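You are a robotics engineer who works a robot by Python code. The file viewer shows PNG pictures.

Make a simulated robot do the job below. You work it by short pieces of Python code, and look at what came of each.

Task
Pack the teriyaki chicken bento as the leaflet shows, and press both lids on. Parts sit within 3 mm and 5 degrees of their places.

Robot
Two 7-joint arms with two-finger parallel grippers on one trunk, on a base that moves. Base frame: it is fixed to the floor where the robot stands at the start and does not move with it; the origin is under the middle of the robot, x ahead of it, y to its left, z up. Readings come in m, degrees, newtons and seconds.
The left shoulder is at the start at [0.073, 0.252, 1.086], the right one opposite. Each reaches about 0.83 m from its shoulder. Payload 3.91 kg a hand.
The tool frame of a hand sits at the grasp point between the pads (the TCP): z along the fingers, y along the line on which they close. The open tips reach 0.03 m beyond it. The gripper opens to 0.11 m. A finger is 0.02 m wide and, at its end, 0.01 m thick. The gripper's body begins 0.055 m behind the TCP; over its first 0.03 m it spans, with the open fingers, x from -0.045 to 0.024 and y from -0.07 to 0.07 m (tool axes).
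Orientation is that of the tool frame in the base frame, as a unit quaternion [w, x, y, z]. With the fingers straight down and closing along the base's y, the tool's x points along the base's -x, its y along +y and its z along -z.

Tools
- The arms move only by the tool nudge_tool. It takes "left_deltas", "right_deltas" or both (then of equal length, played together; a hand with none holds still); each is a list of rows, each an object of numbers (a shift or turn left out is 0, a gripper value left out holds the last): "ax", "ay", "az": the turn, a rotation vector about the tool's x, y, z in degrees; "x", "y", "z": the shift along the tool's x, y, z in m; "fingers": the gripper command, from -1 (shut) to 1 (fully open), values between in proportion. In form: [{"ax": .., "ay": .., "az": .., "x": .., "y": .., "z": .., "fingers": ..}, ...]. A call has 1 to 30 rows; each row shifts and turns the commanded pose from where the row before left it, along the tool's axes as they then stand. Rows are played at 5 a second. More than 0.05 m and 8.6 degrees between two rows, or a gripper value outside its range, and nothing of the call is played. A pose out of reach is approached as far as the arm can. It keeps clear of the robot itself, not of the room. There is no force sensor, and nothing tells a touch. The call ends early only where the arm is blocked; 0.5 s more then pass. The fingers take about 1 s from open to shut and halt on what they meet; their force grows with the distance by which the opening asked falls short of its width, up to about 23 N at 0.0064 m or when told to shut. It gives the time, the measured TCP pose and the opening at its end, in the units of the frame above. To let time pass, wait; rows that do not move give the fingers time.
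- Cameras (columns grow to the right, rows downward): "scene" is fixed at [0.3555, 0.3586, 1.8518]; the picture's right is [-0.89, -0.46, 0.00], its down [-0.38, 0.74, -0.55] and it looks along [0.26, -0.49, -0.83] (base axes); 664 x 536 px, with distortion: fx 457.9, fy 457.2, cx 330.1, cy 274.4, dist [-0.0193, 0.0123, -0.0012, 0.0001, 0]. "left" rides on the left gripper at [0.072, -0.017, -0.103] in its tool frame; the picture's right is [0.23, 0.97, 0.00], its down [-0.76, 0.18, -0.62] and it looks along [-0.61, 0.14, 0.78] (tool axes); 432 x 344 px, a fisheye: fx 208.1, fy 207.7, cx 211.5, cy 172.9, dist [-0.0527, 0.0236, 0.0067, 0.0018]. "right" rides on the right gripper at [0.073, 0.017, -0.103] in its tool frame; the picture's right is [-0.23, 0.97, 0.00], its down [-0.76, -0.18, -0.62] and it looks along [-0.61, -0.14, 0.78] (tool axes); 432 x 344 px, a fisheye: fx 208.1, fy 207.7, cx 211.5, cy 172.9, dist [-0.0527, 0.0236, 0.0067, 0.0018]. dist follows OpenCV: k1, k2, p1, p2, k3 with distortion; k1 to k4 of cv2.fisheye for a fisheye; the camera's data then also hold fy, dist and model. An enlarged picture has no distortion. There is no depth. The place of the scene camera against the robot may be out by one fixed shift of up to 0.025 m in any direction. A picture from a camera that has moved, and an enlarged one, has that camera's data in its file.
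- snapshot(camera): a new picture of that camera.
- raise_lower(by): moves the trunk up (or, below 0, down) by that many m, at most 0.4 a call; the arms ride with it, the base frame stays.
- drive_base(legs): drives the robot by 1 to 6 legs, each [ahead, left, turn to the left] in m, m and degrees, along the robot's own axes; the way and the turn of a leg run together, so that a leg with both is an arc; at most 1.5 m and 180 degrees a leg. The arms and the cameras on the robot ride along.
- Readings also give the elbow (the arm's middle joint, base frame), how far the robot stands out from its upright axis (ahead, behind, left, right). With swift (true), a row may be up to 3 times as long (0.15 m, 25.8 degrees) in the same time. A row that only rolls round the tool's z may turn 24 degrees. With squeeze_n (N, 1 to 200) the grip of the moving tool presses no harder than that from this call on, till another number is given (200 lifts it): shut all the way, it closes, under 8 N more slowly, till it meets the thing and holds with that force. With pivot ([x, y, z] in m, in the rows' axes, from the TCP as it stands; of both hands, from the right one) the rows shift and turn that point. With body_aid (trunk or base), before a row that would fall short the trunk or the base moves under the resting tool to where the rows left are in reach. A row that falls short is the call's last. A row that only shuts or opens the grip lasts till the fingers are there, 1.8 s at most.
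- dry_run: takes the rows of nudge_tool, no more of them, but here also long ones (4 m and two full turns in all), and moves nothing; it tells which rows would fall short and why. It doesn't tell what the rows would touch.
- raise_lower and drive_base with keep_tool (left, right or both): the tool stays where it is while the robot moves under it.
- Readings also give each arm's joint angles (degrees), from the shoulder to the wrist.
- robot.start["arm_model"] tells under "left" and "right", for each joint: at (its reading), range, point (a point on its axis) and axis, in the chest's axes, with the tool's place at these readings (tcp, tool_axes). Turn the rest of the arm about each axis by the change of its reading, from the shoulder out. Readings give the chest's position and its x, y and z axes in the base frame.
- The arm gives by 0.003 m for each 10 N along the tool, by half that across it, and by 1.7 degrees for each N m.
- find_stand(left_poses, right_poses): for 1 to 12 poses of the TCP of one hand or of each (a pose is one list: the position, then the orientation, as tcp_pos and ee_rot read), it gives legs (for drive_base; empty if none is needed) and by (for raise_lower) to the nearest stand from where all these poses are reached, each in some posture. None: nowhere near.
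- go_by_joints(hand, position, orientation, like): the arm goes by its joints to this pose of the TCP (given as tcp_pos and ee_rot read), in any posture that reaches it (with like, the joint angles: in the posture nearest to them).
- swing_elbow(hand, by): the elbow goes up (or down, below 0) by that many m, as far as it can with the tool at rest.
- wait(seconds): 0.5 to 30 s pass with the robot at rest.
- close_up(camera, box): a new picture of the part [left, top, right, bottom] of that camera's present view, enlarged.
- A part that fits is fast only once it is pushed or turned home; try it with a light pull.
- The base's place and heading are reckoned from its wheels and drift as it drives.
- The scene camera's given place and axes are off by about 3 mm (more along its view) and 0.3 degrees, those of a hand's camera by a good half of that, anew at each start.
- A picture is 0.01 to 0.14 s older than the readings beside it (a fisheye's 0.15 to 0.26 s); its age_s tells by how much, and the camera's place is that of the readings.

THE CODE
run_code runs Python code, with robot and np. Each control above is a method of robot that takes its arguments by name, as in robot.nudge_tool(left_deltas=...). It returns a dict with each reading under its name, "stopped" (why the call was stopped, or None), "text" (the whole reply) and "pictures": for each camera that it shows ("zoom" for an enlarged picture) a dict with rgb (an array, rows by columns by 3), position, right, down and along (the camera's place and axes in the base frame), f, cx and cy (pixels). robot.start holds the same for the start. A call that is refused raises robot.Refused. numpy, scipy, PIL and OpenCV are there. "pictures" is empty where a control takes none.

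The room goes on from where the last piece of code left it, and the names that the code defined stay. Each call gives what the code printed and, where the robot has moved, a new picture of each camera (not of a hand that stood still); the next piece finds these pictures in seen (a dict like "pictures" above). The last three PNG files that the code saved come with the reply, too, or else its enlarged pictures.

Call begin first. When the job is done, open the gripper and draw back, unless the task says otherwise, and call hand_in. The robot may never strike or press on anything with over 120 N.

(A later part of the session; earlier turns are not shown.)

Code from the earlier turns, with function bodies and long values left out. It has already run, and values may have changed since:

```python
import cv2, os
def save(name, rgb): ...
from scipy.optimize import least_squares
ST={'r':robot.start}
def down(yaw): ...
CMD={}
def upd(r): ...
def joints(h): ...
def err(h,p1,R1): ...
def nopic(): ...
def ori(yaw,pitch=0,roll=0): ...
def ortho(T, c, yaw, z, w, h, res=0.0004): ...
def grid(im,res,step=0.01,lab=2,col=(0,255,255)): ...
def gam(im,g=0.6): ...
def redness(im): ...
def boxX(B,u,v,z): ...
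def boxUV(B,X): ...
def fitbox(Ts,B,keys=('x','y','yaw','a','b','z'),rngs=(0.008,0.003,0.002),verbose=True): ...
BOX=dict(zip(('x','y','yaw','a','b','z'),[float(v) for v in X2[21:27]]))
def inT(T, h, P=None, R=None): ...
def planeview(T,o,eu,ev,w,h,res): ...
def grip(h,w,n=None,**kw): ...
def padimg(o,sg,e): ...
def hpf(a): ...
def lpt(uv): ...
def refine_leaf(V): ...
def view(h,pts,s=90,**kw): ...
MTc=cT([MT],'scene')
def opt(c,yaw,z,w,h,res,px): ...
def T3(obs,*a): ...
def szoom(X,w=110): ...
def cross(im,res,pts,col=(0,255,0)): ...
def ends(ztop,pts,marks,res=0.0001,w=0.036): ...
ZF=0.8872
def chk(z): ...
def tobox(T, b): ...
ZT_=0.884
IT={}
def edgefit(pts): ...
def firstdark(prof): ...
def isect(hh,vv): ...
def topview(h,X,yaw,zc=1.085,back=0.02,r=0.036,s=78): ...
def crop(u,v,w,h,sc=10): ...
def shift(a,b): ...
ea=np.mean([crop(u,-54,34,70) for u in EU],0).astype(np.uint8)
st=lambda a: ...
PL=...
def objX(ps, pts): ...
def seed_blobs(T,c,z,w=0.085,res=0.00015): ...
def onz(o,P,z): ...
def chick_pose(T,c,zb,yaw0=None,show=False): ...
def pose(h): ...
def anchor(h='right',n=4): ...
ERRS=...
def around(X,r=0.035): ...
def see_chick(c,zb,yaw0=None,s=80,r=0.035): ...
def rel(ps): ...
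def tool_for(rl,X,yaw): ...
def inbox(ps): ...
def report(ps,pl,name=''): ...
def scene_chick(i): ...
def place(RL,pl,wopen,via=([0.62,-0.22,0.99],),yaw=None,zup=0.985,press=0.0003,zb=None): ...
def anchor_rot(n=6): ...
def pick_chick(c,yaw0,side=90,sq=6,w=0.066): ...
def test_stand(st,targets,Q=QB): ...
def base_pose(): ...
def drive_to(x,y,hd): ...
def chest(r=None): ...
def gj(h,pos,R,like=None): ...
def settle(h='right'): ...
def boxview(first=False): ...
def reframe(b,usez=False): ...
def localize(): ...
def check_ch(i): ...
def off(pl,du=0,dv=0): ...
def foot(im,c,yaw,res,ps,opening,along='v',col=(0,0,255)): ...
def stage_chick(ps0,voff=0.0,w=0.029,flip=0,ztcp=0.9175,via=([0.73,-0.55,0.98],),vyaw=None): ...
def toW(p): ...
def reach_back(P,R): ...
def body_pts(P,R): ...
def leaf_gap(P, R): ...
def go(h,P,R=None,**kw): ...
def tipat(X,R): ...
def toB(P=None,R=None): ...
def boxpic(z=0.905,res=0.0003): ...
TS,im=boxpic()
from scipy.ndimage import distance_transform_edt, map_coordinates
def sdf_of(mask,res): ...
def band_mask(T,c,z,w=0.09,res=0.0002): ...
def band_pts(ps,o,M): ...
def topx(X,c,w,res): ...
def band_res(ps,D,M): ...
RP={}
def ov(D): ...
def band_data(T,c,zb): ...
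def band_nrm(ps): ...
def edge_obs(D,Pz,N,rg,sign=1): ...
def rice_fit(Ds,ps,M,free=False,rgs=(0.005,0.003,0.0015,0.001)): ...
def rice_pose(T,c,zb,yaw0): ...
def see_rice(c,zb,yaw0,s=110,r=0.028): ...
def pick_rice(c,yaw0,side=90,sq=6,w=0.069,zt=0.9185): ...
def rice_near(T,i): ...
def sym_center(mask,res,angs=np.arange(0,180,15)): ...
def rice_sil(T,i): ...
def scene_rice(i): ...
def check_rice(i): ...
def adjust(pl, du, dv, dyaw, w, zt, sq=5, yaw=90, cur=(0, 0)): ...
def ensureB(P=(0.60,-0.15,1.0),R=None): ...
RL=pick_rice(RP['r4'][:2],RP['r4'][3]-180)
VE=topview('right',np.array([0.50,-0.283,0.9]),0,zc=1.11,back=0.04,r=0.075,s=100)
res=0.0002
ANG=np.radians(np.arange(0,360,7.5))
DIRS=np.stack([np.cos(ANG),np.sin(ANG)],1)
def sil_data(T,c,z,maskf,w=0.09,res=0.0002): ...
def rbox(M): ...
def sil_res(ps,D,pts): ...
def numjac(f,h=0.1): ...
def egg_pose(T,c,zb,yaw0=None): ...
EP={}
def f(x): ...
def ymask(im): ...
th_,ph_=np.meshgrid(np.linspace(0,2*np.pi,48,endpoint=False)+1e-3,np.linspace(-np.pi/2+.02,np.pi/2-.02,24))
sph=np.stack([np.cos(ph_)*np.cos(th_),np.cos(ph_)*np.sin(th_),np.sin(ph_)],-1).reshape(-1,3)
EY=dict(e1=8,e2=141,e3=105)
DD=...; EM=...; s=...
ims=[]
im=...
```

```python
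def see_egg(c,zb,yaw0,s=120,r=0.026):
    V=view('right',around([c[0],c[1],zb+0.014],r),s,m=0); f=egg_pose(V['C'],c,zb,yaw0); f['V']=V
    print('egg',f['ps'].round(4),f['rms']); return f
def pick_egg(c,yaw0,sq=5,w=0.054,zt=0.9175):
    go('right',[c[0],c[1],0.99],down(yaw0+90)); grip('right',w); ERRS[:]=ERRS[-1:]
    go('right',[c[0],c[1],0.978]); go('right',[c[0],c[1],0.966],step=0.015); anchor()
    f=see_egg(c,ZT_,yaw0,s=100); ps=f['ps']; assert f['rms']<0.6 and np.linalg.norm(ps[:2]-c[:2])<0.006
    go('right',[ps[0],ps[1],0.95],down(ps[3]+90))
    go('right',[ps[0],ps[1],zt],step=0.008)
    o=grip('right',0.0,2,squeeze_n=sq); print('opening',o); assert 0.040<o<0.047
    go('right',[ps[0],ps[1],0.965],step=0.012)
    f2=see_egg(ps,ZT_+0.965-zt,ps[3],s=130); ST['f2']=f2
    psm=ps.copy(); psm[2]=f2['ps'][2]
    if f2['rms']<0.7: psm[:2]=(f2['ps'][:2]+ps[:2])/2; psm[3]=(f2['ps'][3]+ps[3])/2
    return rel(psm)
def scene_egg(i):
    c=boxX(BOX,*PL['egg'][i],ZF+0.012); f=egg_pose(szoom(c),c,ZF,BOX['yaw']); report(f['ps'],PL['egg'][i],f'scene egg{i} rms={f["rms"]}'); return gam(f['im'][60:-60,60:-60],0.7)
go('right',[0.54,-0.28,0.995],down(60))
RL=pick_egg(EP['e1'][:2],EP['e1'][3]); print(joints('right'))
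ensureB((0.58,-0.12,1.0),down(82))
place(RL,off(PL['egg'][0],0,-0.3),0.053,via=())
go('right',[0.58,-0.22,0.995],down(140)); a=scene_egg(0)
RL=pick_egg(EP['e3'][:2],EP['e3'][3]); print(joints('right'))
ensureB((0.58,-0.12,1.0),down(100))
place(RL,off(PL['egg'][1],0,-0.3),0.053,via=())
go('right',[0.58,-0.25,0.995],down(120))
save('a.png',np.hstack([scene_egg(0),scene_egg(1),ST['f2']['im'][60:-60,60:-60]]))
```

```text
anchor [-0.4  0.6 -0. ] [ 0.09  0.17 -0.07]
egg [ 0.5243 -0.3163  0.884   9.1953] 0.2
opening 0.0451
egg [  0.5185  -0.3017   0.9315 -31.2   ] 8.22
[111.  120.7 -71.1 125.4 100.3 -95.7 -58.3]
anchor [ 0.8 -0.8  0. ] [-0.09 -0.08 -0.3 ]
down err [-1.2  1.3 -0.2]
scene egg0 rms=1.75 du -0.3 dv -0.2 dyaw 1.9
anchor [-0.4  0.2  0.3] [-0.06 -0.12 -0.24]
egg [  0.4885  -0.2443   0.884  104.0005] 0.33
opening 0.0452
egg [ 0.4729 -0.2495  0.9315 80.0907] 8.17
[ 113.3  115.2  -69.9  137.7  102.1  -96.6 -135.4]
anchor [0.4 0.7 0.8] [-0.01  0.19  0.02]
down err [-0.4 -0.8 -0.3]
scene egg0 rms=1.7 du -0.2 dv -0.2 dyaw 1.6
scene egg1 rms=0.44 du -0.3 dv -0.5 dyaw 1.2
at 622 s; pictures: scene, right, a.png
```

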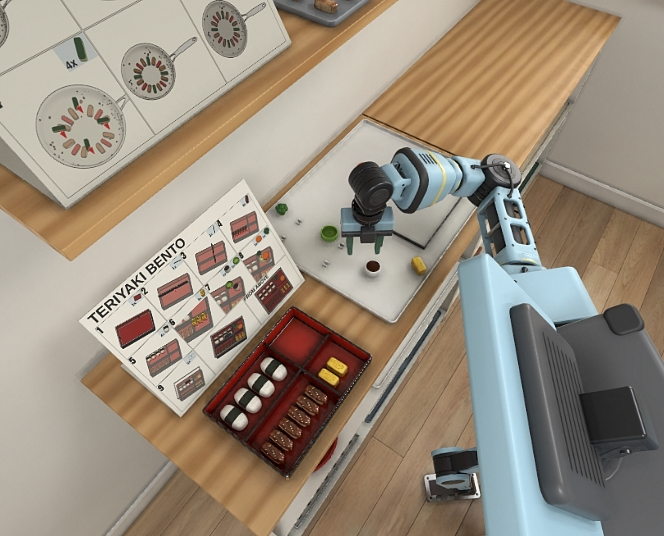

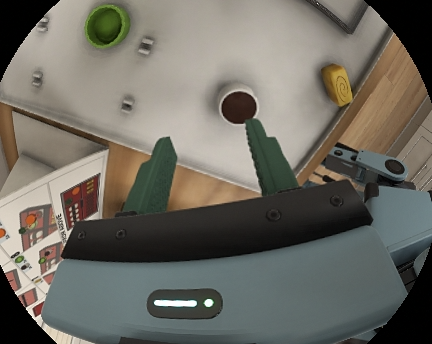

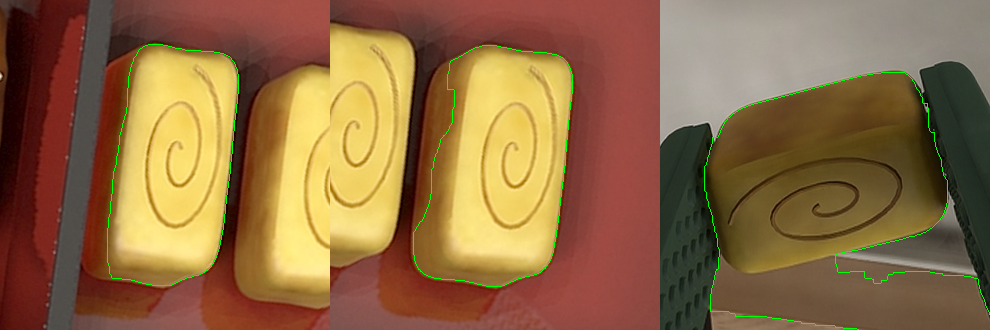

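```python
ps0=EP['e2']; g=objX(ps0,[0,-0.003,0]); grip('right',0.031)
go('right',[g[0],g[1],0.985],down(ps0[3])); ERRS[:]=ERRS[-1:]; go('right',[g[0],g[1],0.966],step=0.01); anchor()
f=see_egg(ps0,ZT_,ps0[3],s=100); save('a.png',f['im'])
def spiral_tpl():
    im=ortho(VE['C'],EP['e2'],EP['e2'][3],ZT_+EM[2],0.022,0.042,0.0001); return im
```

```text
anchor [-0.8 -0.2 -0.5] [ 0.18 -0.19 -0.14]
egg [  0.4534  -0.3232   0.884  147.5266] 1.48
at 627 s; pictures: scene, right, a.png
```

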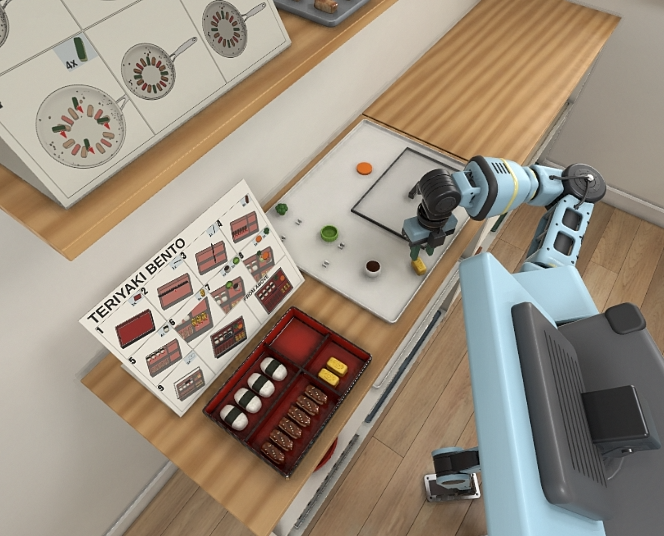

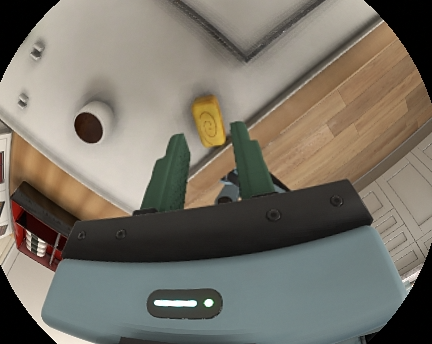

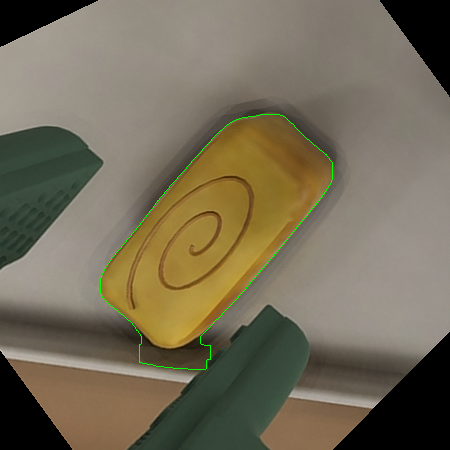

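```python
ge=cv2.GaussianBlur(ea[...,1].astype(np.float32),(0,0),3)
H_,W_=ge.shape; pts=[]
# ridge points along rays from the spiral's middle
for a in np.radians(np.arange(0,360,6)):
    r=np.arange(0.12,1.0,0.004); u=-0.3+r*9.2*np.cos(a); v=0.4+r*19*np.sin(a)
    pr=map_coordinates(ge,[(H_-1)/2-v*10,(W_-1)/2+u*10],order=1)
    for j in range(8,len(r)-8):
        if pr[j]==pr[j-8:j+9].min() and pr[j]<0.62*np.percentile(ge[150:550,100:240],85) and abs(u[j]+0.3)<8.4 and abs(v[j]-0.4)<18.2: pts.append((u[j]+0.3,v[j]-0.4))
SP=np.c_[np.array(pts)/1000,np.full(len(pts),EM[2])]; print(len(SP))
from scipy.optimize import minimize
def egg_pose2(T,c,zb,yaw0,rg=4):
    z=zb+EM[2]; w=0.07;res=0.00015; im=ortho(T,c,0,z,w,w,res); G=np.log(cv2.GaussianBlur(im[...,1].astype(np.float32),(0,0),1)+10)
    bh=np.minimum(cv2.morphologyEx(G,cv2.MORPH_BLACKHAT,cv2.getStructuringElement(cv2.MORPH_ELLIPSE,(11,11))),0.3)
    B1=cv2.GaussianBlur(bh,(0,0),4); B2=cv2.GaussianBlur(bh,(0,0),1.5)
    sc=lambda x,B: -map_coordinates(B,topx(objX([c[0]+x[0]/1000,c[1]+x[1]/1000,zb,yaw0+x[2]],SP),c,w,res),order=1).mean()
    x=min(((a,b,y) for a in np.arange(-rg,rg+.1,0.8) for b in np.arange(-rg,rg+.1,0.8) for y in (-9,-6,-3,0,3,6,9)),key=lambda x:sc(x,B1)); x=np.array(x,float)
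    for B in (B1,B2): x=minimize(sc,x,args=(B,),method='Nelder-Mead',options=dict(initial_simplex=x+np.vstack([np.zeros(3),np.diag([.3,.3,1])]),xatol=0.01,fatol=1e-6)).x
    ps=np.array([c[0]+x[0]/1000,c[1]+x[1]/1000,zb,yaw0+x[2]]); im=im.copy()
    for p in topx(objX(ps,SP),c,w,res).T: cv2.circle(im,(int(round(p[1])),int(round(p[0]))),1,(0,0,255),-1)
    return dict(ps=ps,rms=round(0.05/max(-sc(x,B2),1e-3),2),im=im)
g=egg_pose2(f['V']['C'],ps0,ZT_,ps0[3]); print(g['ps'],g['rms'])
for k in EP: g2=egg_pose2(VE['C'],EP[k],ZT_,EP[k][3]); print(k,g2['ps'],g2['rms'],EP[k])
def see_egg(c,zb,yaw0,s=120,r=0.026):
    V=view('right',around([c[0],c[1],zb+0.02],r),s,m=0); f=egg_pose2(V['C'],c,zb,yaw0); f['V']=V
    print('egg',f['ps'].round(4),f['rms']); return f
def scene_egg(i):
    c=boxX(BOX,*PL['egg'][i],ZF+0.012); f=egg_pose2(szoom(c),c,ZF,BOX['yaw']); report(f['ps'],PL['egg'][i],f'scene egg{i} q={f["rms"]}'); return gam(f['im'][60:-60,60:-60],0.9)
save('a.png',np.hstack([g['im'][60:-60,60:-60],scene_egg(0),scene_egg(1)]))
```

```text
112
[  0.4554  -0.3224   0.884  140.0924] 0.23
e1 [ 0.5247 -0.316   0.884  10.7716] 0.21 [ 0.5244 -0.3166  0.884  11.026 ]
e2 [  0.4554  -0.3227   0.884  139.8833] 0.22 [  0.4557  -0.3229   0.884  139.1698]
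e3 [  0.4876  -0.2448   0.884  105.9308] 0.23 [  0.4879  -0.2452   0.884  105.7785]
scene egg0 q=0.2199999988079071 du -1.6 dv -0.2 dyaw 1.4
scene egg1 q=0.2199999988079071 du -0.9 dv -0.2 dyaw 1.7
at 627 s; pictures: a.png
```

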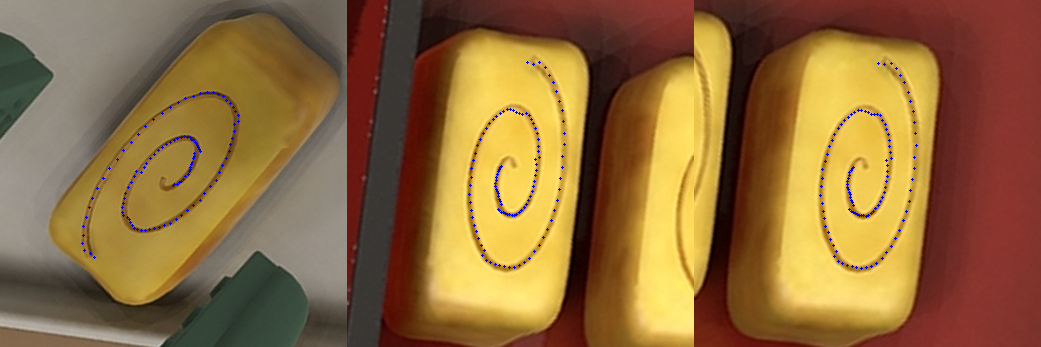

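```python
ps=g['ps']; gp=objX(ps,[0,-0.003,0])
go('right',[gp[0],gp[1],0.948],down(ps[3])); go('right',[gp[0],gp[1],0.9185],step=0.006); print(err('right',*CMD['right'])[0].round(1))
o=grip('right',0.0,2,squeeze_n=5); print(o); assert 0.019<o<0.026
RL=rel(ps); go('right',[gp[0],gp[1],0.97],step=0.012)
P,R=tool_for(RL,[0.515,-0.325,ZT_],20)
go('right',[P[0],P[1],0.97],R); go('right',P+[0,0,0.006],step=0.012); go('right',P,step=0.002,free=False)
grip('right',0.032,1); go('right',[P[0],P[1],0.985],step=0.012)
RL=pick_egg(np.array([0.515,-0.325]),20)
ensureB((0.58,-0.12,1.0),down(82))
place(RL,off(PL['egg'][2],0.7,0),0.053,via=(),yaw=BOX['yaw']-0.8)
adjust(PL['egg'][0],1.4,0.2,-1.4,0.053,0.921,cur=(-1.4,-0.2),yaw=91.4)
go('right',[0.60,-0.22,0.995],down(60))
save('a.png',np.hstack([scene_egg(i) for i in range(3)]))
```

```text
[-0.4  0.8  0.8]
0.0233
anchor [-1.3 -0.2  0.5] [-0.09  0.07 -0.06]
egg [ 0.5149 -0.325   0.884  19.8142] 0.23
opening 0.0451
egg [ 0.5152 -0.326   0.9315 20.3449] 0.24
anchor [0.7 0.4 0. ] [-0.03 -0.02 -0.29]
down err [ 1.  -0.1  0.5]
anchor [ 0.3 -0.1 -0.6] [-0.09 -0.08 -0.16]
opening 0.045
scene egg0 q=0.2199999988079071 du -1.1 dv 0.8 dyaw -0.1
scene egg1 q=0.2199999988079071 du -0.8 dv -0.2 dyaw 1.7
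scene egg2 q=0.2199999988079071 du -0.6 dv 1.3 dyaw -0.9
at 674 s; pictures: scene, right, a.png
```

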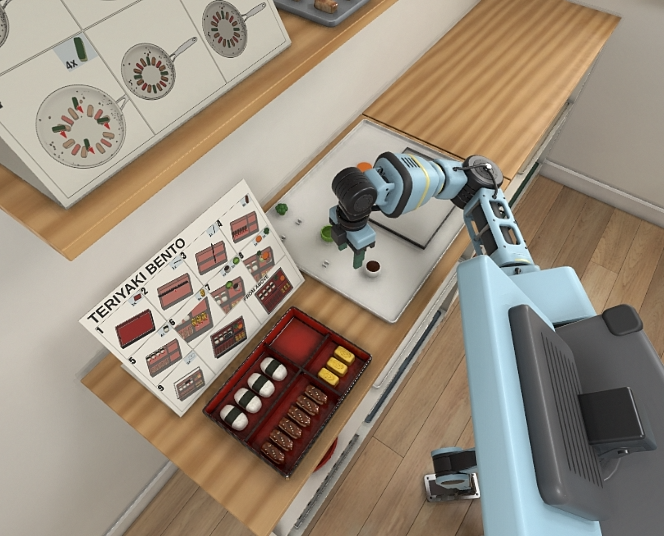

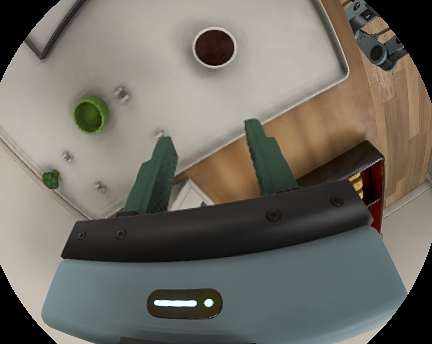

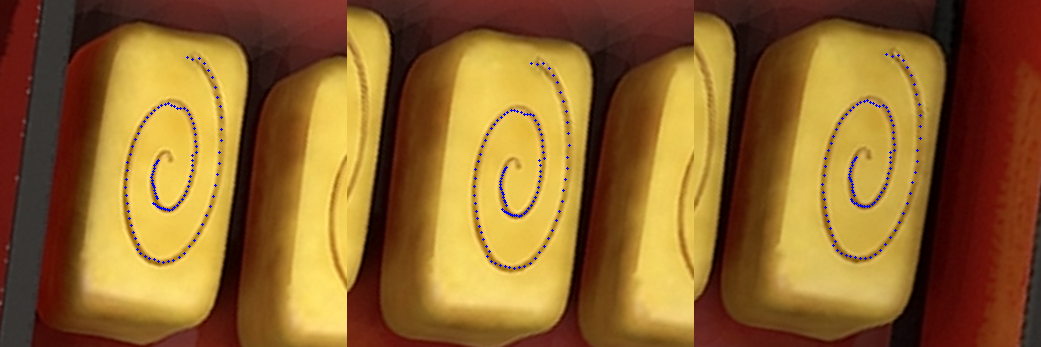

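```python
grip('right',0.11)
VS1=topview('right',IT['sauce'],30,zc=1.08,back=0.0,r=0.03,s=85)
VG1=topview('right',IT['gcup'],30,zc=1.08,back=0.0,r=0.03,s=85)
go('right',[0.66,-0.30,0.97],ori(-10,10)); VG2=view('right',around(IT['gcup'],0.028),90,m=0)
go('right',[0.60,-0.33,0.99],ori(60,0))
go('right',[0.545,-0.285,0.965],ori(80,10)); VS2=view('right',around(IT['sauce'],0.028),100,m=0)
res=0.00015
r1=[grid(gam(ortho(T,IT['sauce'],0,0.912,0.06,0.066,res),0.8),res,0.005) for T in (VS1['C'],VS2['C'],MTc)]
r2=[grid(gam(ortho(T,IT['gcup'],0,0.900,0.06,0.066,res),0.8),res,0.005) for T in (VG1['C'],VG2['C'],MTc)]
save('a.png',np.vstack([np.hstack(r1),np.hstack(r2)]))
for T in (VS1['C'],VS2['C'],MTc): print(T[0]['position']-IT['sauce'])
for T in (VG1['C'],VG2['C'],MTc): print(T[0]['position']-IT['gcup'])
```

```text
[0.    0.    0.168]
[-0.0405 -0.1098  0.1394]
[-0.2001  0.6141  0.9269]
[0.   0.   0.18]
[-0.1249  0.0463  0.1564]
[-0.3497  0.6693  0.9389]
at 686 s; pictures: scene, right, a.png
```

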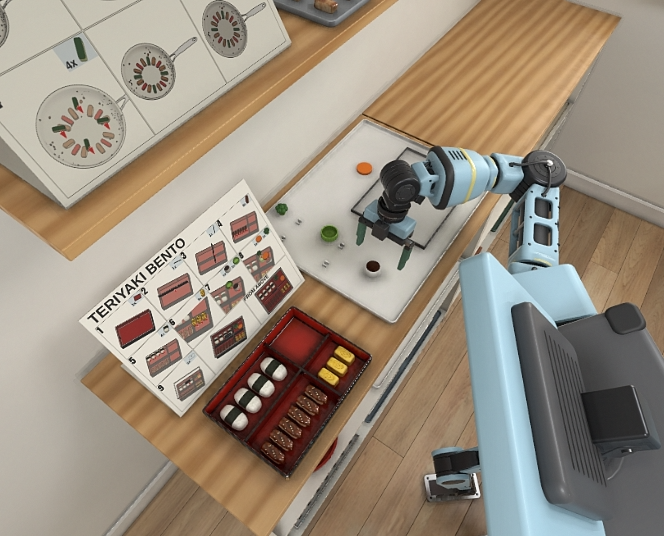

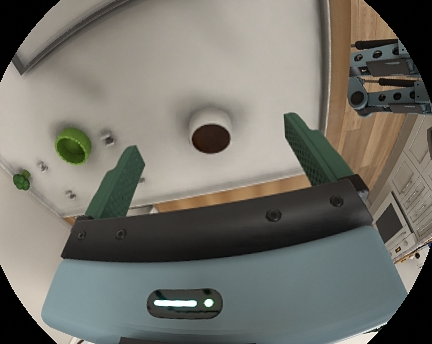

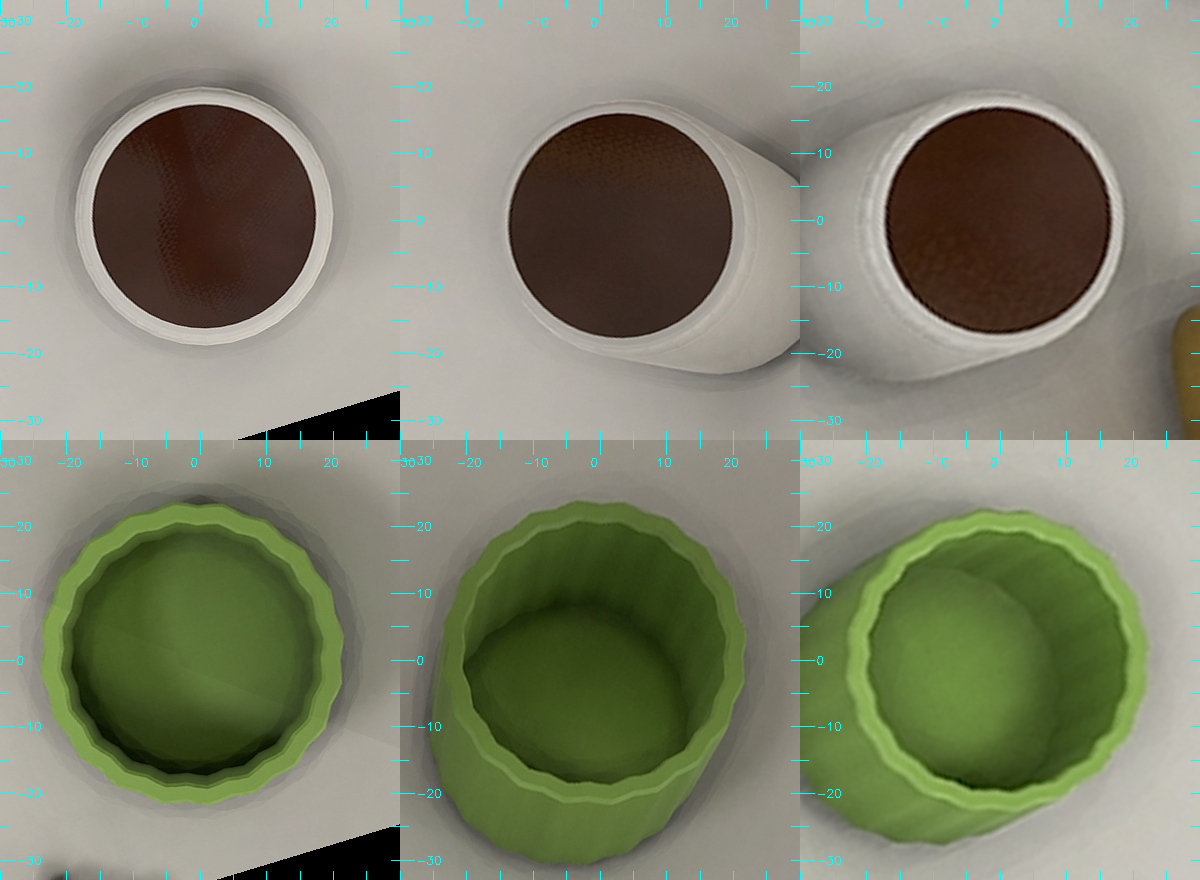

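```python
def circ_fit(T,c,z,r0,feat,rg=0.004,sign=1,w=0.08,res=0.00015,amask=None):
    im=ortho(T,c,0,z,w,w,res); D=dict(L=cv2.GaussianBlur(feat(im.astype(float)),(0,0),1),c=np.array(c[:2]),w=w,res=res); x=np.array([c[0],c[1],r0])
    a=np.radians(np.arange(0,360,3.)); 
    if amask is not None: a=a[amask(np.degrees(a))]
    N=np.stack([np.cos(a),np.sin(a),0*a],1)
    for g in (rg,rg/2,0.001):
        P=np.array([x[0],x[1],z])+N*x[2]; s=np.arange(-g,g+1e-9,0.0001); X=P[:,None]+N[:,None]*s[None,:,None]
        pr=map_coordinates(D['L'],topx(X,D['c'],w,res),order=1,mode='nearest'); gr=sign*np.gradient(cv2.GaussianBlur(pr,(0,0),sigmaX=1.2,sigmaY=0.5),axis=1)
        j=gr.argmax(1); ok=(j>0)&(j<len(s)-1)&(gr.max(1)>0.35*np.percentile(gr.max(1),75)); E=X[np.arange(len(j)),j][ok]
        sol=least_squares(lambda y:(np.hypot(E[:,0]*1000-y[0],E[:,1]*1000-y[1])-y[2]),x*1000,loss='cauchy',f_scale=0.2); x=sol.x/1000
    im=im.copy()
    for p in topx(E,D['c'],w,res).T: cv2.circle(im,(int(round(p[1])),int(round(p[0]))),1,(0,255,255),-1)
    return dict(c=np.array([x[0],x[1],z]),r=x[2],n=int((np.abs(sol.fun)<0.3).sum()),im=im)
fG=lambda im:np.log(im[...,1]+10)
for nm,T in (('top',VS1['C']),('obl',VS2['C']),('scene',MTc)):
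    for z in (0.908,0.9095,0.911): g=circ_fit(T,IT['sauce'],z,0.0168,fG); print(nm,z,g['c'],round(g['r']*1000,2),g['n'])
HS=0.0255
def see_sauce(c,zb,s=110):
    V=view('right',around([c[0],c[1],zb+HS],0.022),s,m=0); g=circ_fit(V['C'],c,zb+HS,0.017,fG); print('sauce',g['c'],round(g['r']*1000,2),g['n']); g['V']=V; return g
YD=BOX['yaw']+45
def tcp_for(X,R,xo,z): P=np.array([X[0],X[1],0])-R[:,0]*xo; P[2]=z; return P
R=down(YD); c=circ_fit(VS1['C'],IT['sauce'],0.9095,0.0168,fG)['c']
go('right',tcp_for(c,R,0.006,0.99),R); grip('right',0.048); ERRS[:]=ERRS[-1:]
go('right',tcp_for(c,R,0.006,0.975)); go('right',tcp_for(c,R,0.006,0.962),step=0.01); anchor()
g=see_sauce(c,ZT_); save('a.png',g['im'])
```

```text
top 0.908 [ 0.5529 -0.2587  0.908 ] 17.16 120
top 0.9095 [ 0.5529 -0.2587  0.9095] 17.01 120
top 0.911 [ 0.5529 -0.2587  0.911 ] 16.87 120
obl 0.908 [ 0.5527 -0.2581  0.908 ] 17.27 120
obl 0.9095 [ 0.5522 -0.2592  0.9095] 17.09 120
obl 0.911 [ 0.5518 -0.2604  0.911 ] 16.91 120
scene 0.908 [ 0.5531 -0.2604  0.908 ] 16.98 120
scene 0.9095 [ 0.5528 -0.2594  0.9095] 16.96 120
scene 0.911 [ 0.5525 -0.2584  0.911 ] 16.93 120
anchor [-0.9 -0.3 -0. ] [ 0.08 -0.01 -0.39]
sauce [ 0.5521 -0.2593  0.9095] 17.09 120
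at 695 s; pictures: scene, right, a.png
```

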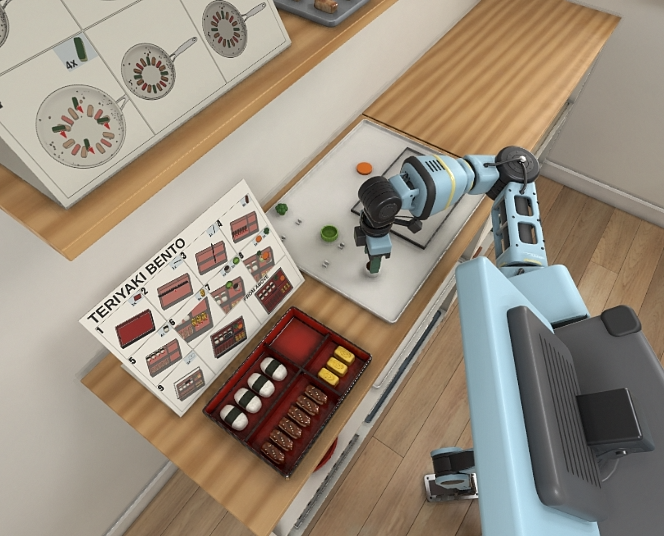

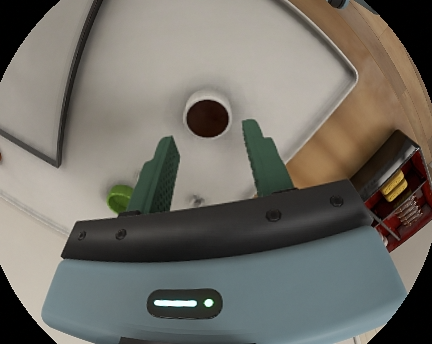

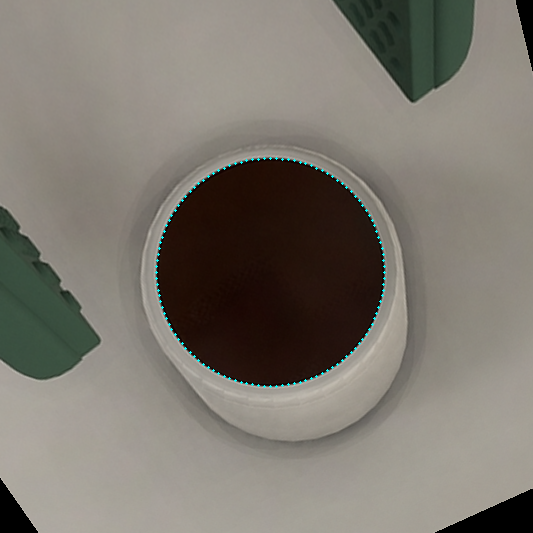

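```python
c=g['c']; zt=0.926
go('right',tcp_for(c,R,0.0055,0.95),step=0.01); go('right',tcp_for(c,R,0.0055,zt),step=0.006)
o=grip('right',0.0,2,squeeze_n=6); print(o); assert 0.035<o<0.042
go('right',tcp_for(c,R,0.0055,0.965),step=0.01)
g2=see_sauce(c,ZT_+0.965-zt,s=130); P0,R0=CMD['right']; tS=R0.T@(g2['c']-[0,0,HS]-P0); print(tS)
go('right',[P0[0],P0[1],0.995],step=0.015); go('right',[0.58,-0.13,0.995],step=0.02); print(joints('right'))
X=boxX(BOX,*PL['sauce'],ZF); P=X-R@tS; print(P)
go('right',[P[0],P[1],0.995],step=0.02); ERRS[:]=ERRS[-1:]; go('right',[P[0],P[1],0.985],step=0.01); go('right',[P[0],P[1],0.975],step=0.01); anchor()
def rimcheck():
    V=view('right',[boxX(BOX,u,v,0.92) for u in (0.0,0.15) for v in (-0.05,0.11)],100)
    b=fitbox([V['C']],BOX,('x','y'),(0.004,0.002)); d=boxUV(BOX,np.array([b['x'],b['y'],0]))[:2]*1000; print('box seen off by u,v',d.round(2)); V['b']=b; return V
V=rimcheck()
g3=see_sauce(X,ZF+0.975-P[2],s=130); print(R.T@(g3['c']-[0,0,HS]-CMD['right'][0]))
save('a.png',np.hstack([g2['im'],g3['im']])[::2,::2])
```

```text
0.0384
sauce [ 0.552  -0.2593  0.9485] 17.07 120
[ 0.0055 -0.      0.042 ]
[ 101.4   82.1  -50.1  119.1   97.8 -109.3   35. ]
[ 0.5997 -0.0189  0.9292]
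anchor [ 0.5  0.5 -0.5] [-0.1  -0.19 -0.28]
[(20, -0.03, 0.19), (1, -0.5, 0.0), (6, -0.08, 0.11)]
box seen off by u,v [ 0.15 -1.21]
sauce [ 0.5956 -0.0219  0.9585] 17.01 120
[0.0057 0.     0.0415]
at 707 s; pictures: scene, right, a.png
```

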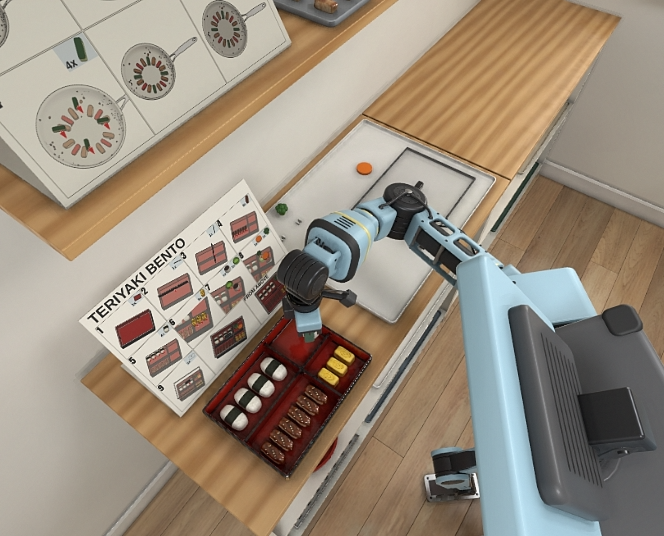

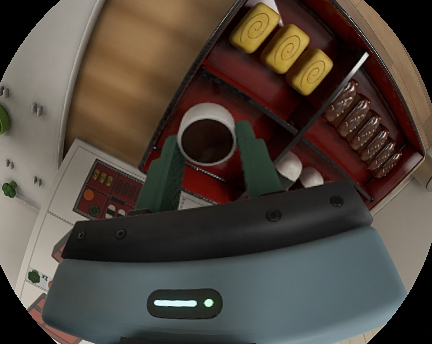

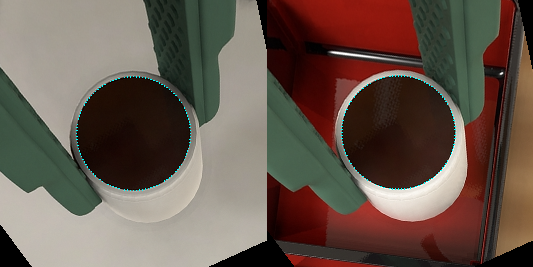

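```python
def divfit(T,axis='long',rng_=(0.06,0.135),z=0.921):
    res=0.0001
    if axis=='long': im=ortho(T,boxX(BOX,np.mean(rng_),0,0),BOX['yaw'],z,rng_[1]-rng_[0],0.02,res)
    else: im=np.rot90(ortho(T,boxX(BOX,0.0403,np.mean(rng_),0),BOX['yaw'],z,0.02,rng_[1]-rng_[0],res))
    red=np.median(redness(im),axis=1); red=cv2.GaussianBlur(red[:,None],(0,0),1)[:,0]; g=np.gradient(red); n=len(g)
    sc=[-g[j]+g[j+48] for j in range(20,n-68)]; j=20+int(np.argmax(sc)); return ((n-1)/2-(j+24))*0.1,im
a,im1=divfit(V['C']); b,im2=divfit(szoom(boxX(BOX,-0.07,0,0.92)),rng_=(-0.11,-0.035)); b2,_=divfit(TS); print(a,b,b2)
print(divfit(V['C'],'short',(-0.06,0.03))[0],divfit(TS,'short',(-0.06,0.03))[0])
save('a.png',gam(np.vstack([im1,im2])))
```

```text
-0.75 -0.15000000000000002 0.05
0.8500000000000001 -0.65
at 707 s; pictures: a.png
```

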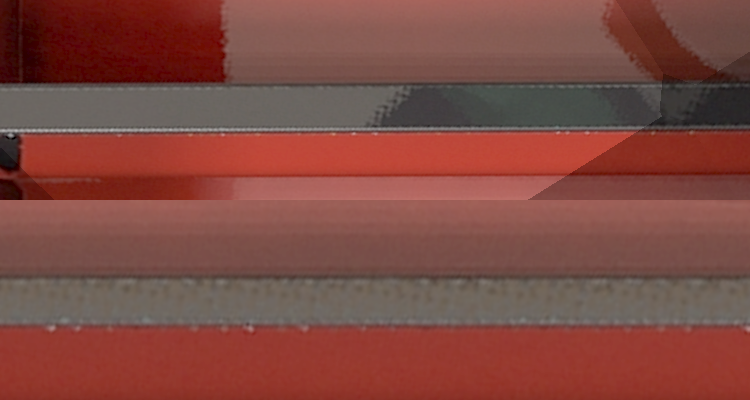

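```python
X=boxX(BOX,*off(PL['sauce'],-0.2,0.2),ZF); P=X-R@tS
go('right',P+[0,0,0.025],step=0.008); go('right',P+[0,0,0.005],step=0.005); print(err('right',*CMD['right'])[0].round(1))
go('right',P-[0,0,0.001],step=0.002,free=False); print(err('right',*CMD['right'])[0].round(1))
print(grip('right',0.043,1))
go('right',P+[0,0,0.016],step=0.004); go('right',[P[0],P[1],0.985],step=0.012)
g=see_sauce(X,ZF,s=90); report(np.r_[g['c'],BOX['yaw']],PL['sauce'],'hand')
go('right',[0.64,-0.25,0.995])
def scene_sauce():
    c=boxX(BOX,*PL['sauce'],ZF+HS); g=circ_fit(szoom(c),c,ZF+HS,0.017,fG); report(np.r_[g['c'],BOX['yaw']],PL['sauce'],f'scene sauce r={g["r"]*1000:.2f} n={g["n"]}'); return g
g2=scene_sauce()
fgreen=lambda im:(im[...,1]-im[...,2])/(im[...,1]+15)
gg=circ_fit(VG1['C'],IT['gcup'],0.900,0.0222,fgreen,sign=-1); print(gg['c'],gg['r'],gg['n'])
save('a.png',np.hstack([gam(g['im']),gam(g2['im']),gg['im']])[::2,::2])
```

```text
[ 0.7 -0.4 -0.4]
[ 0.2 -1.   0.5]
0.0431
sauce [ 0.5948 -0.0219  0.9127] 17.05 120
hand du -0.3 dv -0.5 dyaw 0.0
scene sauce r=16.98 n=120 du 0.2 dv 0.7 dyaw 0.0
[ 0.7031 -0.3121  0.9   ] 0.022617437166244144 118
at 716 s; pictures: scene, right, a.png
```

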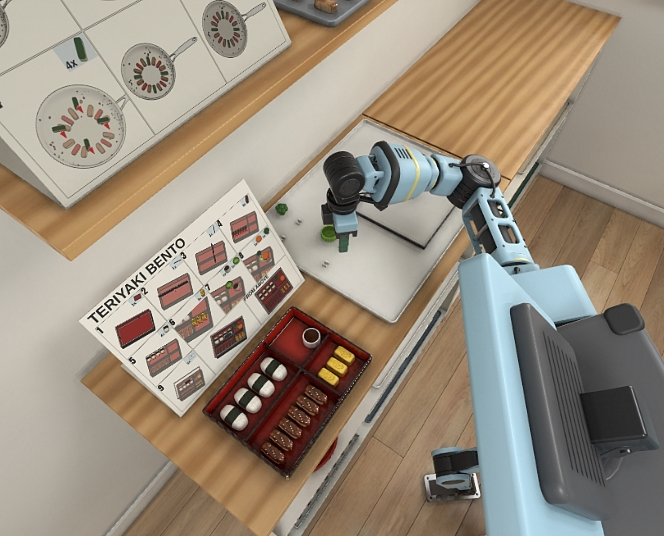

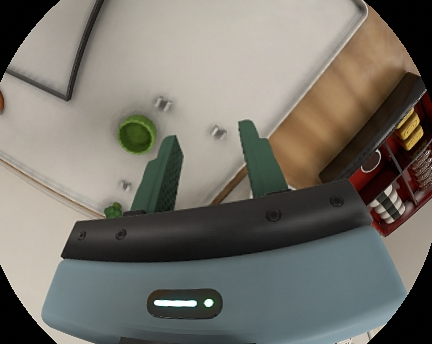

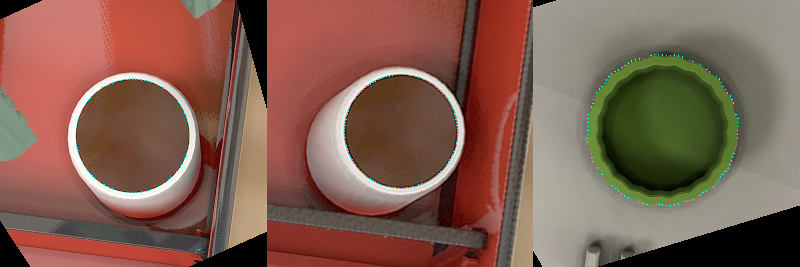

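```python
def radial(img,cx,cy,r0,r1,sign,ppm):
    a=np.radians(np.arange(0,360,1.)); r=np.arange(r0,r1,0.05)
    pr=map_coordinates(img,[cy-np.outer(np.sin(a),r)*ppm,cx+np.outer(np.cos(a),r)*ppm],order=1); g=sign*np.gradient(cv2.GaussianBlur(pr,(0,0),sigmaX=2,sigmaY=0.7),axis=1)
    return a,r[g.argmax(1)]
def harm(a,r,ks): return {k:(round(float(2*abs(np.mean((r-r.mean())*np.exp(1j*k*a)))),2),round(float(np.degrees(np.angle(np.mean((r-r.mean())*np.exp(1j*k*a))))/k),1)) for k in ks}
im=ortho(VG1['C'],gg['c'],BOX['yaw'],0.900,0.06,0.06,0.0001).astype(float); a,r=radial(fgreen(im),299.5,299.5,21,24,-1,10); print(harm(a,r,(16,18,20,22,24)))
L=crop(*(np.array(PL['gcup'])*1000),60,60).astype(float); a,r=radial(L[...,0],299.5,299.5,22,24.5,1,10); print(harm(a,r,(16,18,20,22,24)))
a,r=radial(L[...,1],299.5,299.5,17.5,20,-1,10); print(harm(a,r,(16,18,20,22,24)))
```

```text
{16: (0.01, 7.3), 18: (0.01, 1.7), 20: (0.24, -3.6), 22: (0.01, -2.3), 24: (0.0, 5.4)}
{16: (0.05, 0.7), 18: (0.07, 7.0), 20: (0.25, 0.1), 22: (0.04, 5.3), 24: (0.03, 3.8)}
{16: (0.04, 9.0), 18: (0.04, -4.8), 20: (0.16, 0.0), 22: (0.05, -4.3), 24: (0.03, -0.5)}
at 716 s; pictures: none, as the robot has not moved
```

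```python
HG=0.016
def see_gcup(c,zb,s=120,T=None):
    if T is None: T=view('right',around([c[0],c[1],zb+HG],0.026),s,m=0)['C']
    d=np.asarray(c[:2])-T[0]['position'][:2]; a0=np.degrees(np.arctan2(d[1],d[0]))
    g=circ_fit(T,c,zb+HG,0.0225,fgreen,sign=-1,amask=lambda a:np.abs((a-a0+180)%360-180)<95); print('gcup',g['c'],round(g['r']*1000,2),g['n']); return g
Rp=down(BOX['yaw']+44.5-3.6); Rq=down(BOX['yaw']+44.5); c=gg['c']; xo=-0.0055; zt=0.9238
go('right',tcp_for(c,Rp,xo,0.985),Rp); grip('right',0.053); ERRS[:]=ERRS[-1:]
go('right',tcp_for(c,Rp,xo,0.97)); go('right',tcp_for(c,Rp,xo,0.955),step=0.01); anchor()
g=see_gcup(c,ZT_); assert np.linalg.norm(g['c'][:2]-c[:2])<0.004 and abs(g['r']-0.0225)<0.0006; c=g['c']
go('right',tcp_for(c,Rp,xo,0.94),step=0.01); go('right',tcp_for(c,Rp,xo,zt),step=0.005); print(err('right',*CMD['right'])[0].round(1))
o=grip('right',0.0,2,squeeze_n=5); print(o); assert 0.040<o<0.047
go('right',tcp_for(c,Rp,xo,0.96),step=0.008)
g2=see_gcup(c,ZT_+0.96-zt,s=130); P0,R0=CMD['right']; tG=R0.T@(g2['c']-[0,0,HG]-P0); print(tG)
save('a.png',gam(np.hstack([g['im'],g2['im']])))
```

```text
anchor [-0.9 -0.7  0.4] [-0.02  0.19 -0.06]
gcup [ 0.702  -0.3113  0.9   ] 22.65 60
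[-0.8  0.9  1. ]
0.0447
gcup [ 0.7013 -0.3118  0.9362] 22.4 53
[-0.0046 -0.0001  0.0398]
at 725 s; pictures: scene, right, a.png
```

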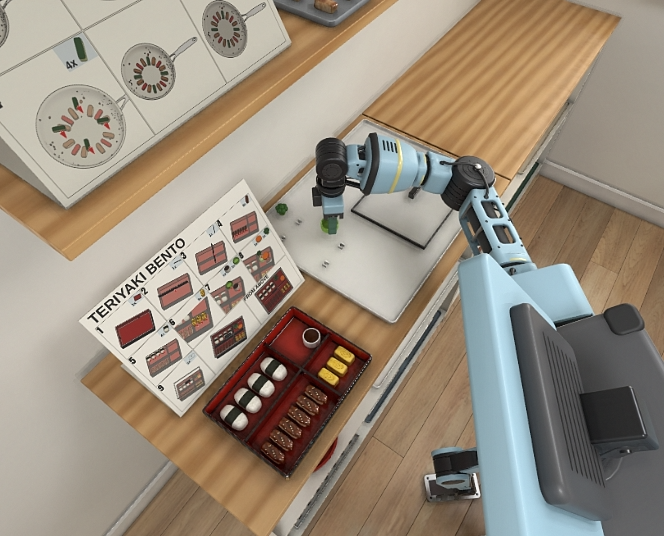

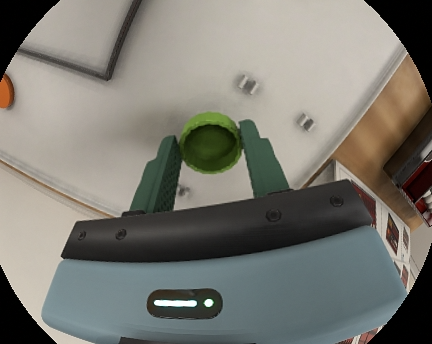

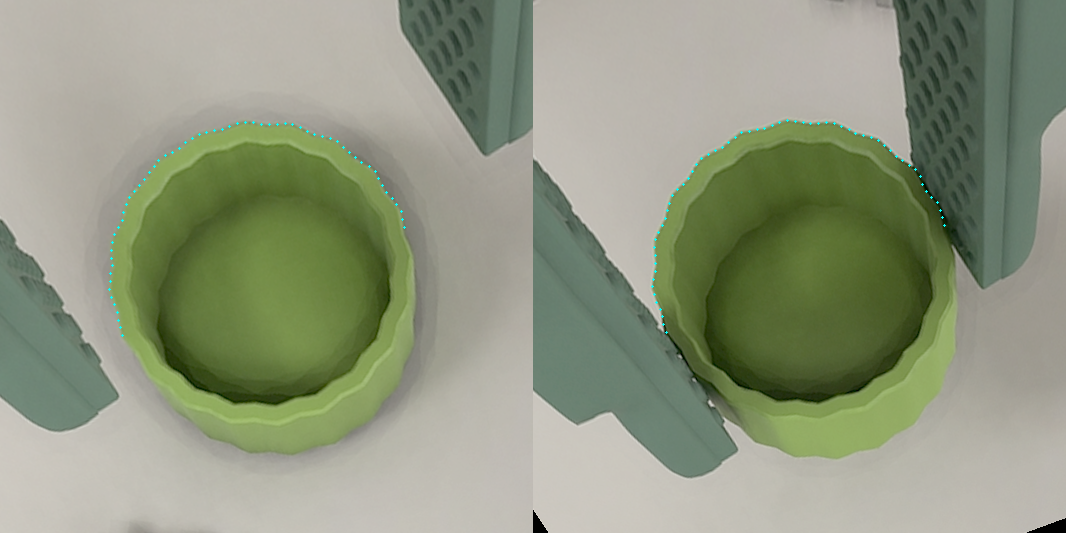

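```python
tG[0]=-0.005
go('right',[P0[0],P0[1],0.995],step=0.015); go('right',[0.60,-0.13,0.995],Rq); print(joints('right'))
X=boxX(BOX,*off(PL['gcup'],0.3,-0.6),ZF); P=X-Rq@tG; print(P,leaf_gap(P,Rq))
go('right',[P[0],P[1],0.995]); ERRS[:]=ERRS[-1:]; go('right',[P[0],P[1],0.985],step=0.01); go('right',[P[0],P[1],0.975],step=0.01); anchor()
V=view('right',[boxX(BOX,u,v,0.92) for u in (0.0,0.15) for v in (-0.01,0.11)],100)
b=fitbox([V['C']],BOX,('x','y'),(0.004,0.002)); print(boxUV(BOX,np.array([b['x'],b['y'],0]))[:2]*1000)
print('long',divfit(V['C'],rng_=(0.06,0.135))[0],'short',divfit(V['C'],'short',(0.008,0.04))[0], 'cam',boxUV(BOX,V['C'][0]['position']))
g=circ_fit(V['C'],boxX(BOX,*PL['sauce'],ZF+HS),ZF+HS,0.017,fG); report(np.r_[g['c'],BOX['yaw']],PL['sauce'],f'sauce r={g["r"]*1000:.2f}')
nopic()
```

```text
[ 104.7   81.3  -56.   115.3   95.8 -107.6   32.4]
[0.641  0.0131 0.927 ] 0.05308414975113637
anchor [0.4 0.6 0.4] [ 0.02  0.05 -0.46]
[(19, -0.03, 0.16), (5, 0.02, 0.05)]
[-0.3458 -0.7867]
long -0.55 short -0.05 cam [0.1117 0.0085 1.0757]
sauce r=17.11 du 0.2 dv -0.2 dyaw 0.0
at 731 s; pictures: scene, right
```

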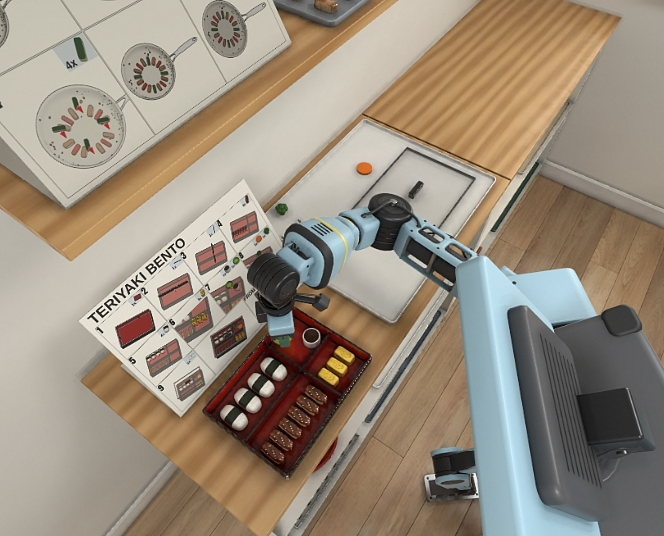

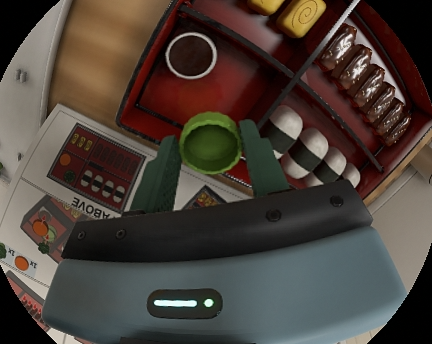

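```python
X=boxX(BOX,*off(PL['gcup'],0.3,-1.2),ZF); P=X-Rq@tG
go('right',P+[0,0,0.028],step=0.008); go('right',P+[0,0,0.005],step=0.005); print(err('right',*CMD['right'])[0].round(1))
go('right',P+[0,0,0.0003],step=0.002,free=False); print(err('right',*CMD['right'])[0].round(1))
print(grip('right',0.0481,1))
go('right',P+[0,0,0.012],step=0.004); go('right',[P[0],P[1],0.99],step=0.012)
go('right',[0.60,-0.20,1.0])
fg2=lambda im:(im[...,1]-im[...,0])/(im[...,1]+im[...,0]+15)
def scene_gcup():
    c=boxX(BOX,*PL['gcup'],ZF+HG); T=szoom(c); d=c[:2]-T[0]['position'][:2]; a0=np.degrees(np.arctan2(d[1],d[0]))
    g=circ_fit(T,c,ZF+HG,0.0225,fg2,sign=-1,amask=lambda a:np.abs((a-a0+180)%360-180)<95); report(np.r_[g['c'],BOX['yaw']],PL['gcup'],f'scene gcup r={g["r"]*1000:.2f} n={g["n"]}'); return g
g=scene_gcup(); scene_sauce()
TS,im=boxpic(); save('a.png',im)
```

```text
[ 1.2 -0.1  0.4]
[ 0.3 -0.2  1.7]
0.0485
scene gcup r=24.17 n=35 du -0.1 dv -0.9 dyaw 0.0
scene sauce r=16.98 n=120 du 0.2 dv 0.7 dyaw 0.0
box d(mm) [-0.07 -0.03] -0.0
at 739 s; pictures: scene, right, a.png
```

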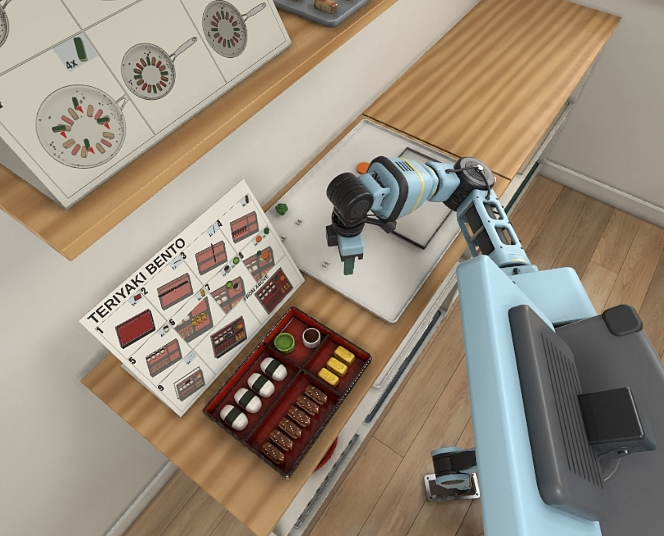

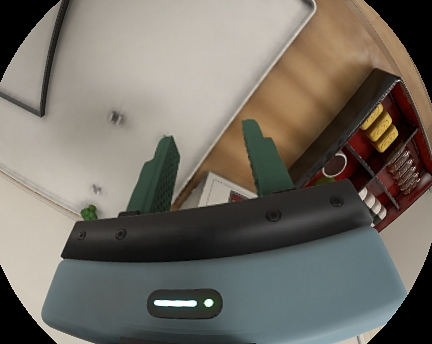

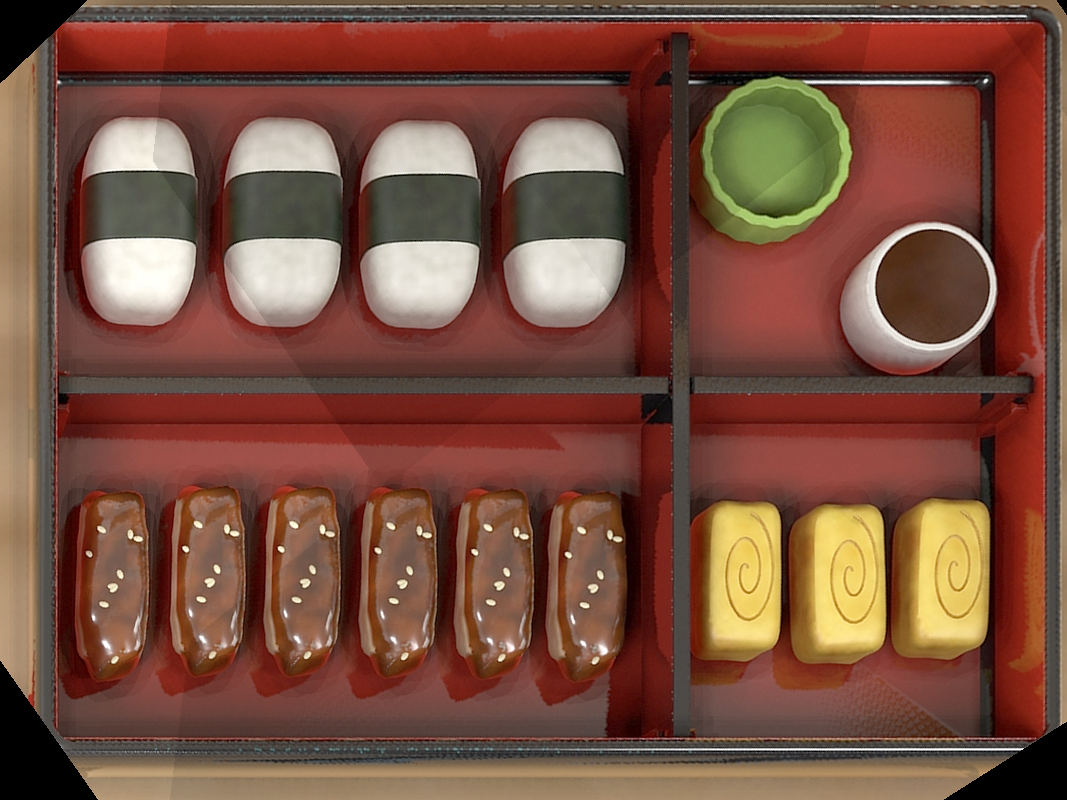

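```python
fgl=lambda im:im[...,1]/60.
def scene_gcup():
    c=boxX(BOX,*PL['gcup'],ZF+HG); T=szoom(c); d=c[:2]-T[0]['position'][:2]; a0=np.degrees(np.arctan2(d[1],d[0]))
    g=circ_fit(T,c,ZF+HG,0.0225,fgl,sign=-1,amask=lambda a:np.abs((a-a0+180)%360-180)<100); report(np.r_[g['c'],BOX['yaw']],PL['gcup'],f'scene gcup r={g["r"]*1000:.2f} n={g["n"]}'); return g
g=scene_gcup()
c=boxX(BOX,*PL['gcup'],ZF+HG); R=down(BOX['yaw']+90); grip('right',0.11)
go('right',boxX(BOX,0.02,0.07,1.0),R)
V=view('right',[boxX(BOX,u,v,0.92) for u in (0.0,0.15) for v in (-0.05,0.11)],90)
b=fitbox([V['C']],BOX,('x','y'),(0.004,0.002)); print(boxUV(BOX,np.array([b['x'],b['y'],0]))[:2]*1000)
print('long',divfit(V['C'],rng_=(0.06,0.10))[0],'short',divfit(V['C'],'short',(0.02,0.09))[0], 'cam',boxUV(BOX,V['C'][0]['position']))
g2=circ_fit(V['C'],c,ZF+HG,0.0225,fgl,sign=-1); report(np.r_[g2['c'],BOX['yaw']],PL['gcup'],f'hand gcup r={g2["r"]*1000:.2f} n={g2["n"]}')
save('a.png',gam(np.hstack([g['im'],g2['im']]),0.8))
```

```text
scene gcup r=22.37 n=61 du 1.7 dv -0.9 dyaw 0.0
[(11, -0.04, 0.14)]
[-11203.5825     -1.8298]
long 0.05 short -1.05 cam [0.091  0.0518 1.1003]
hand gcup r=22.32 n=113 du 0.7 dv -2.4 dyaw 0.0
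at 743 s; pictures: scene, right, a.png
```

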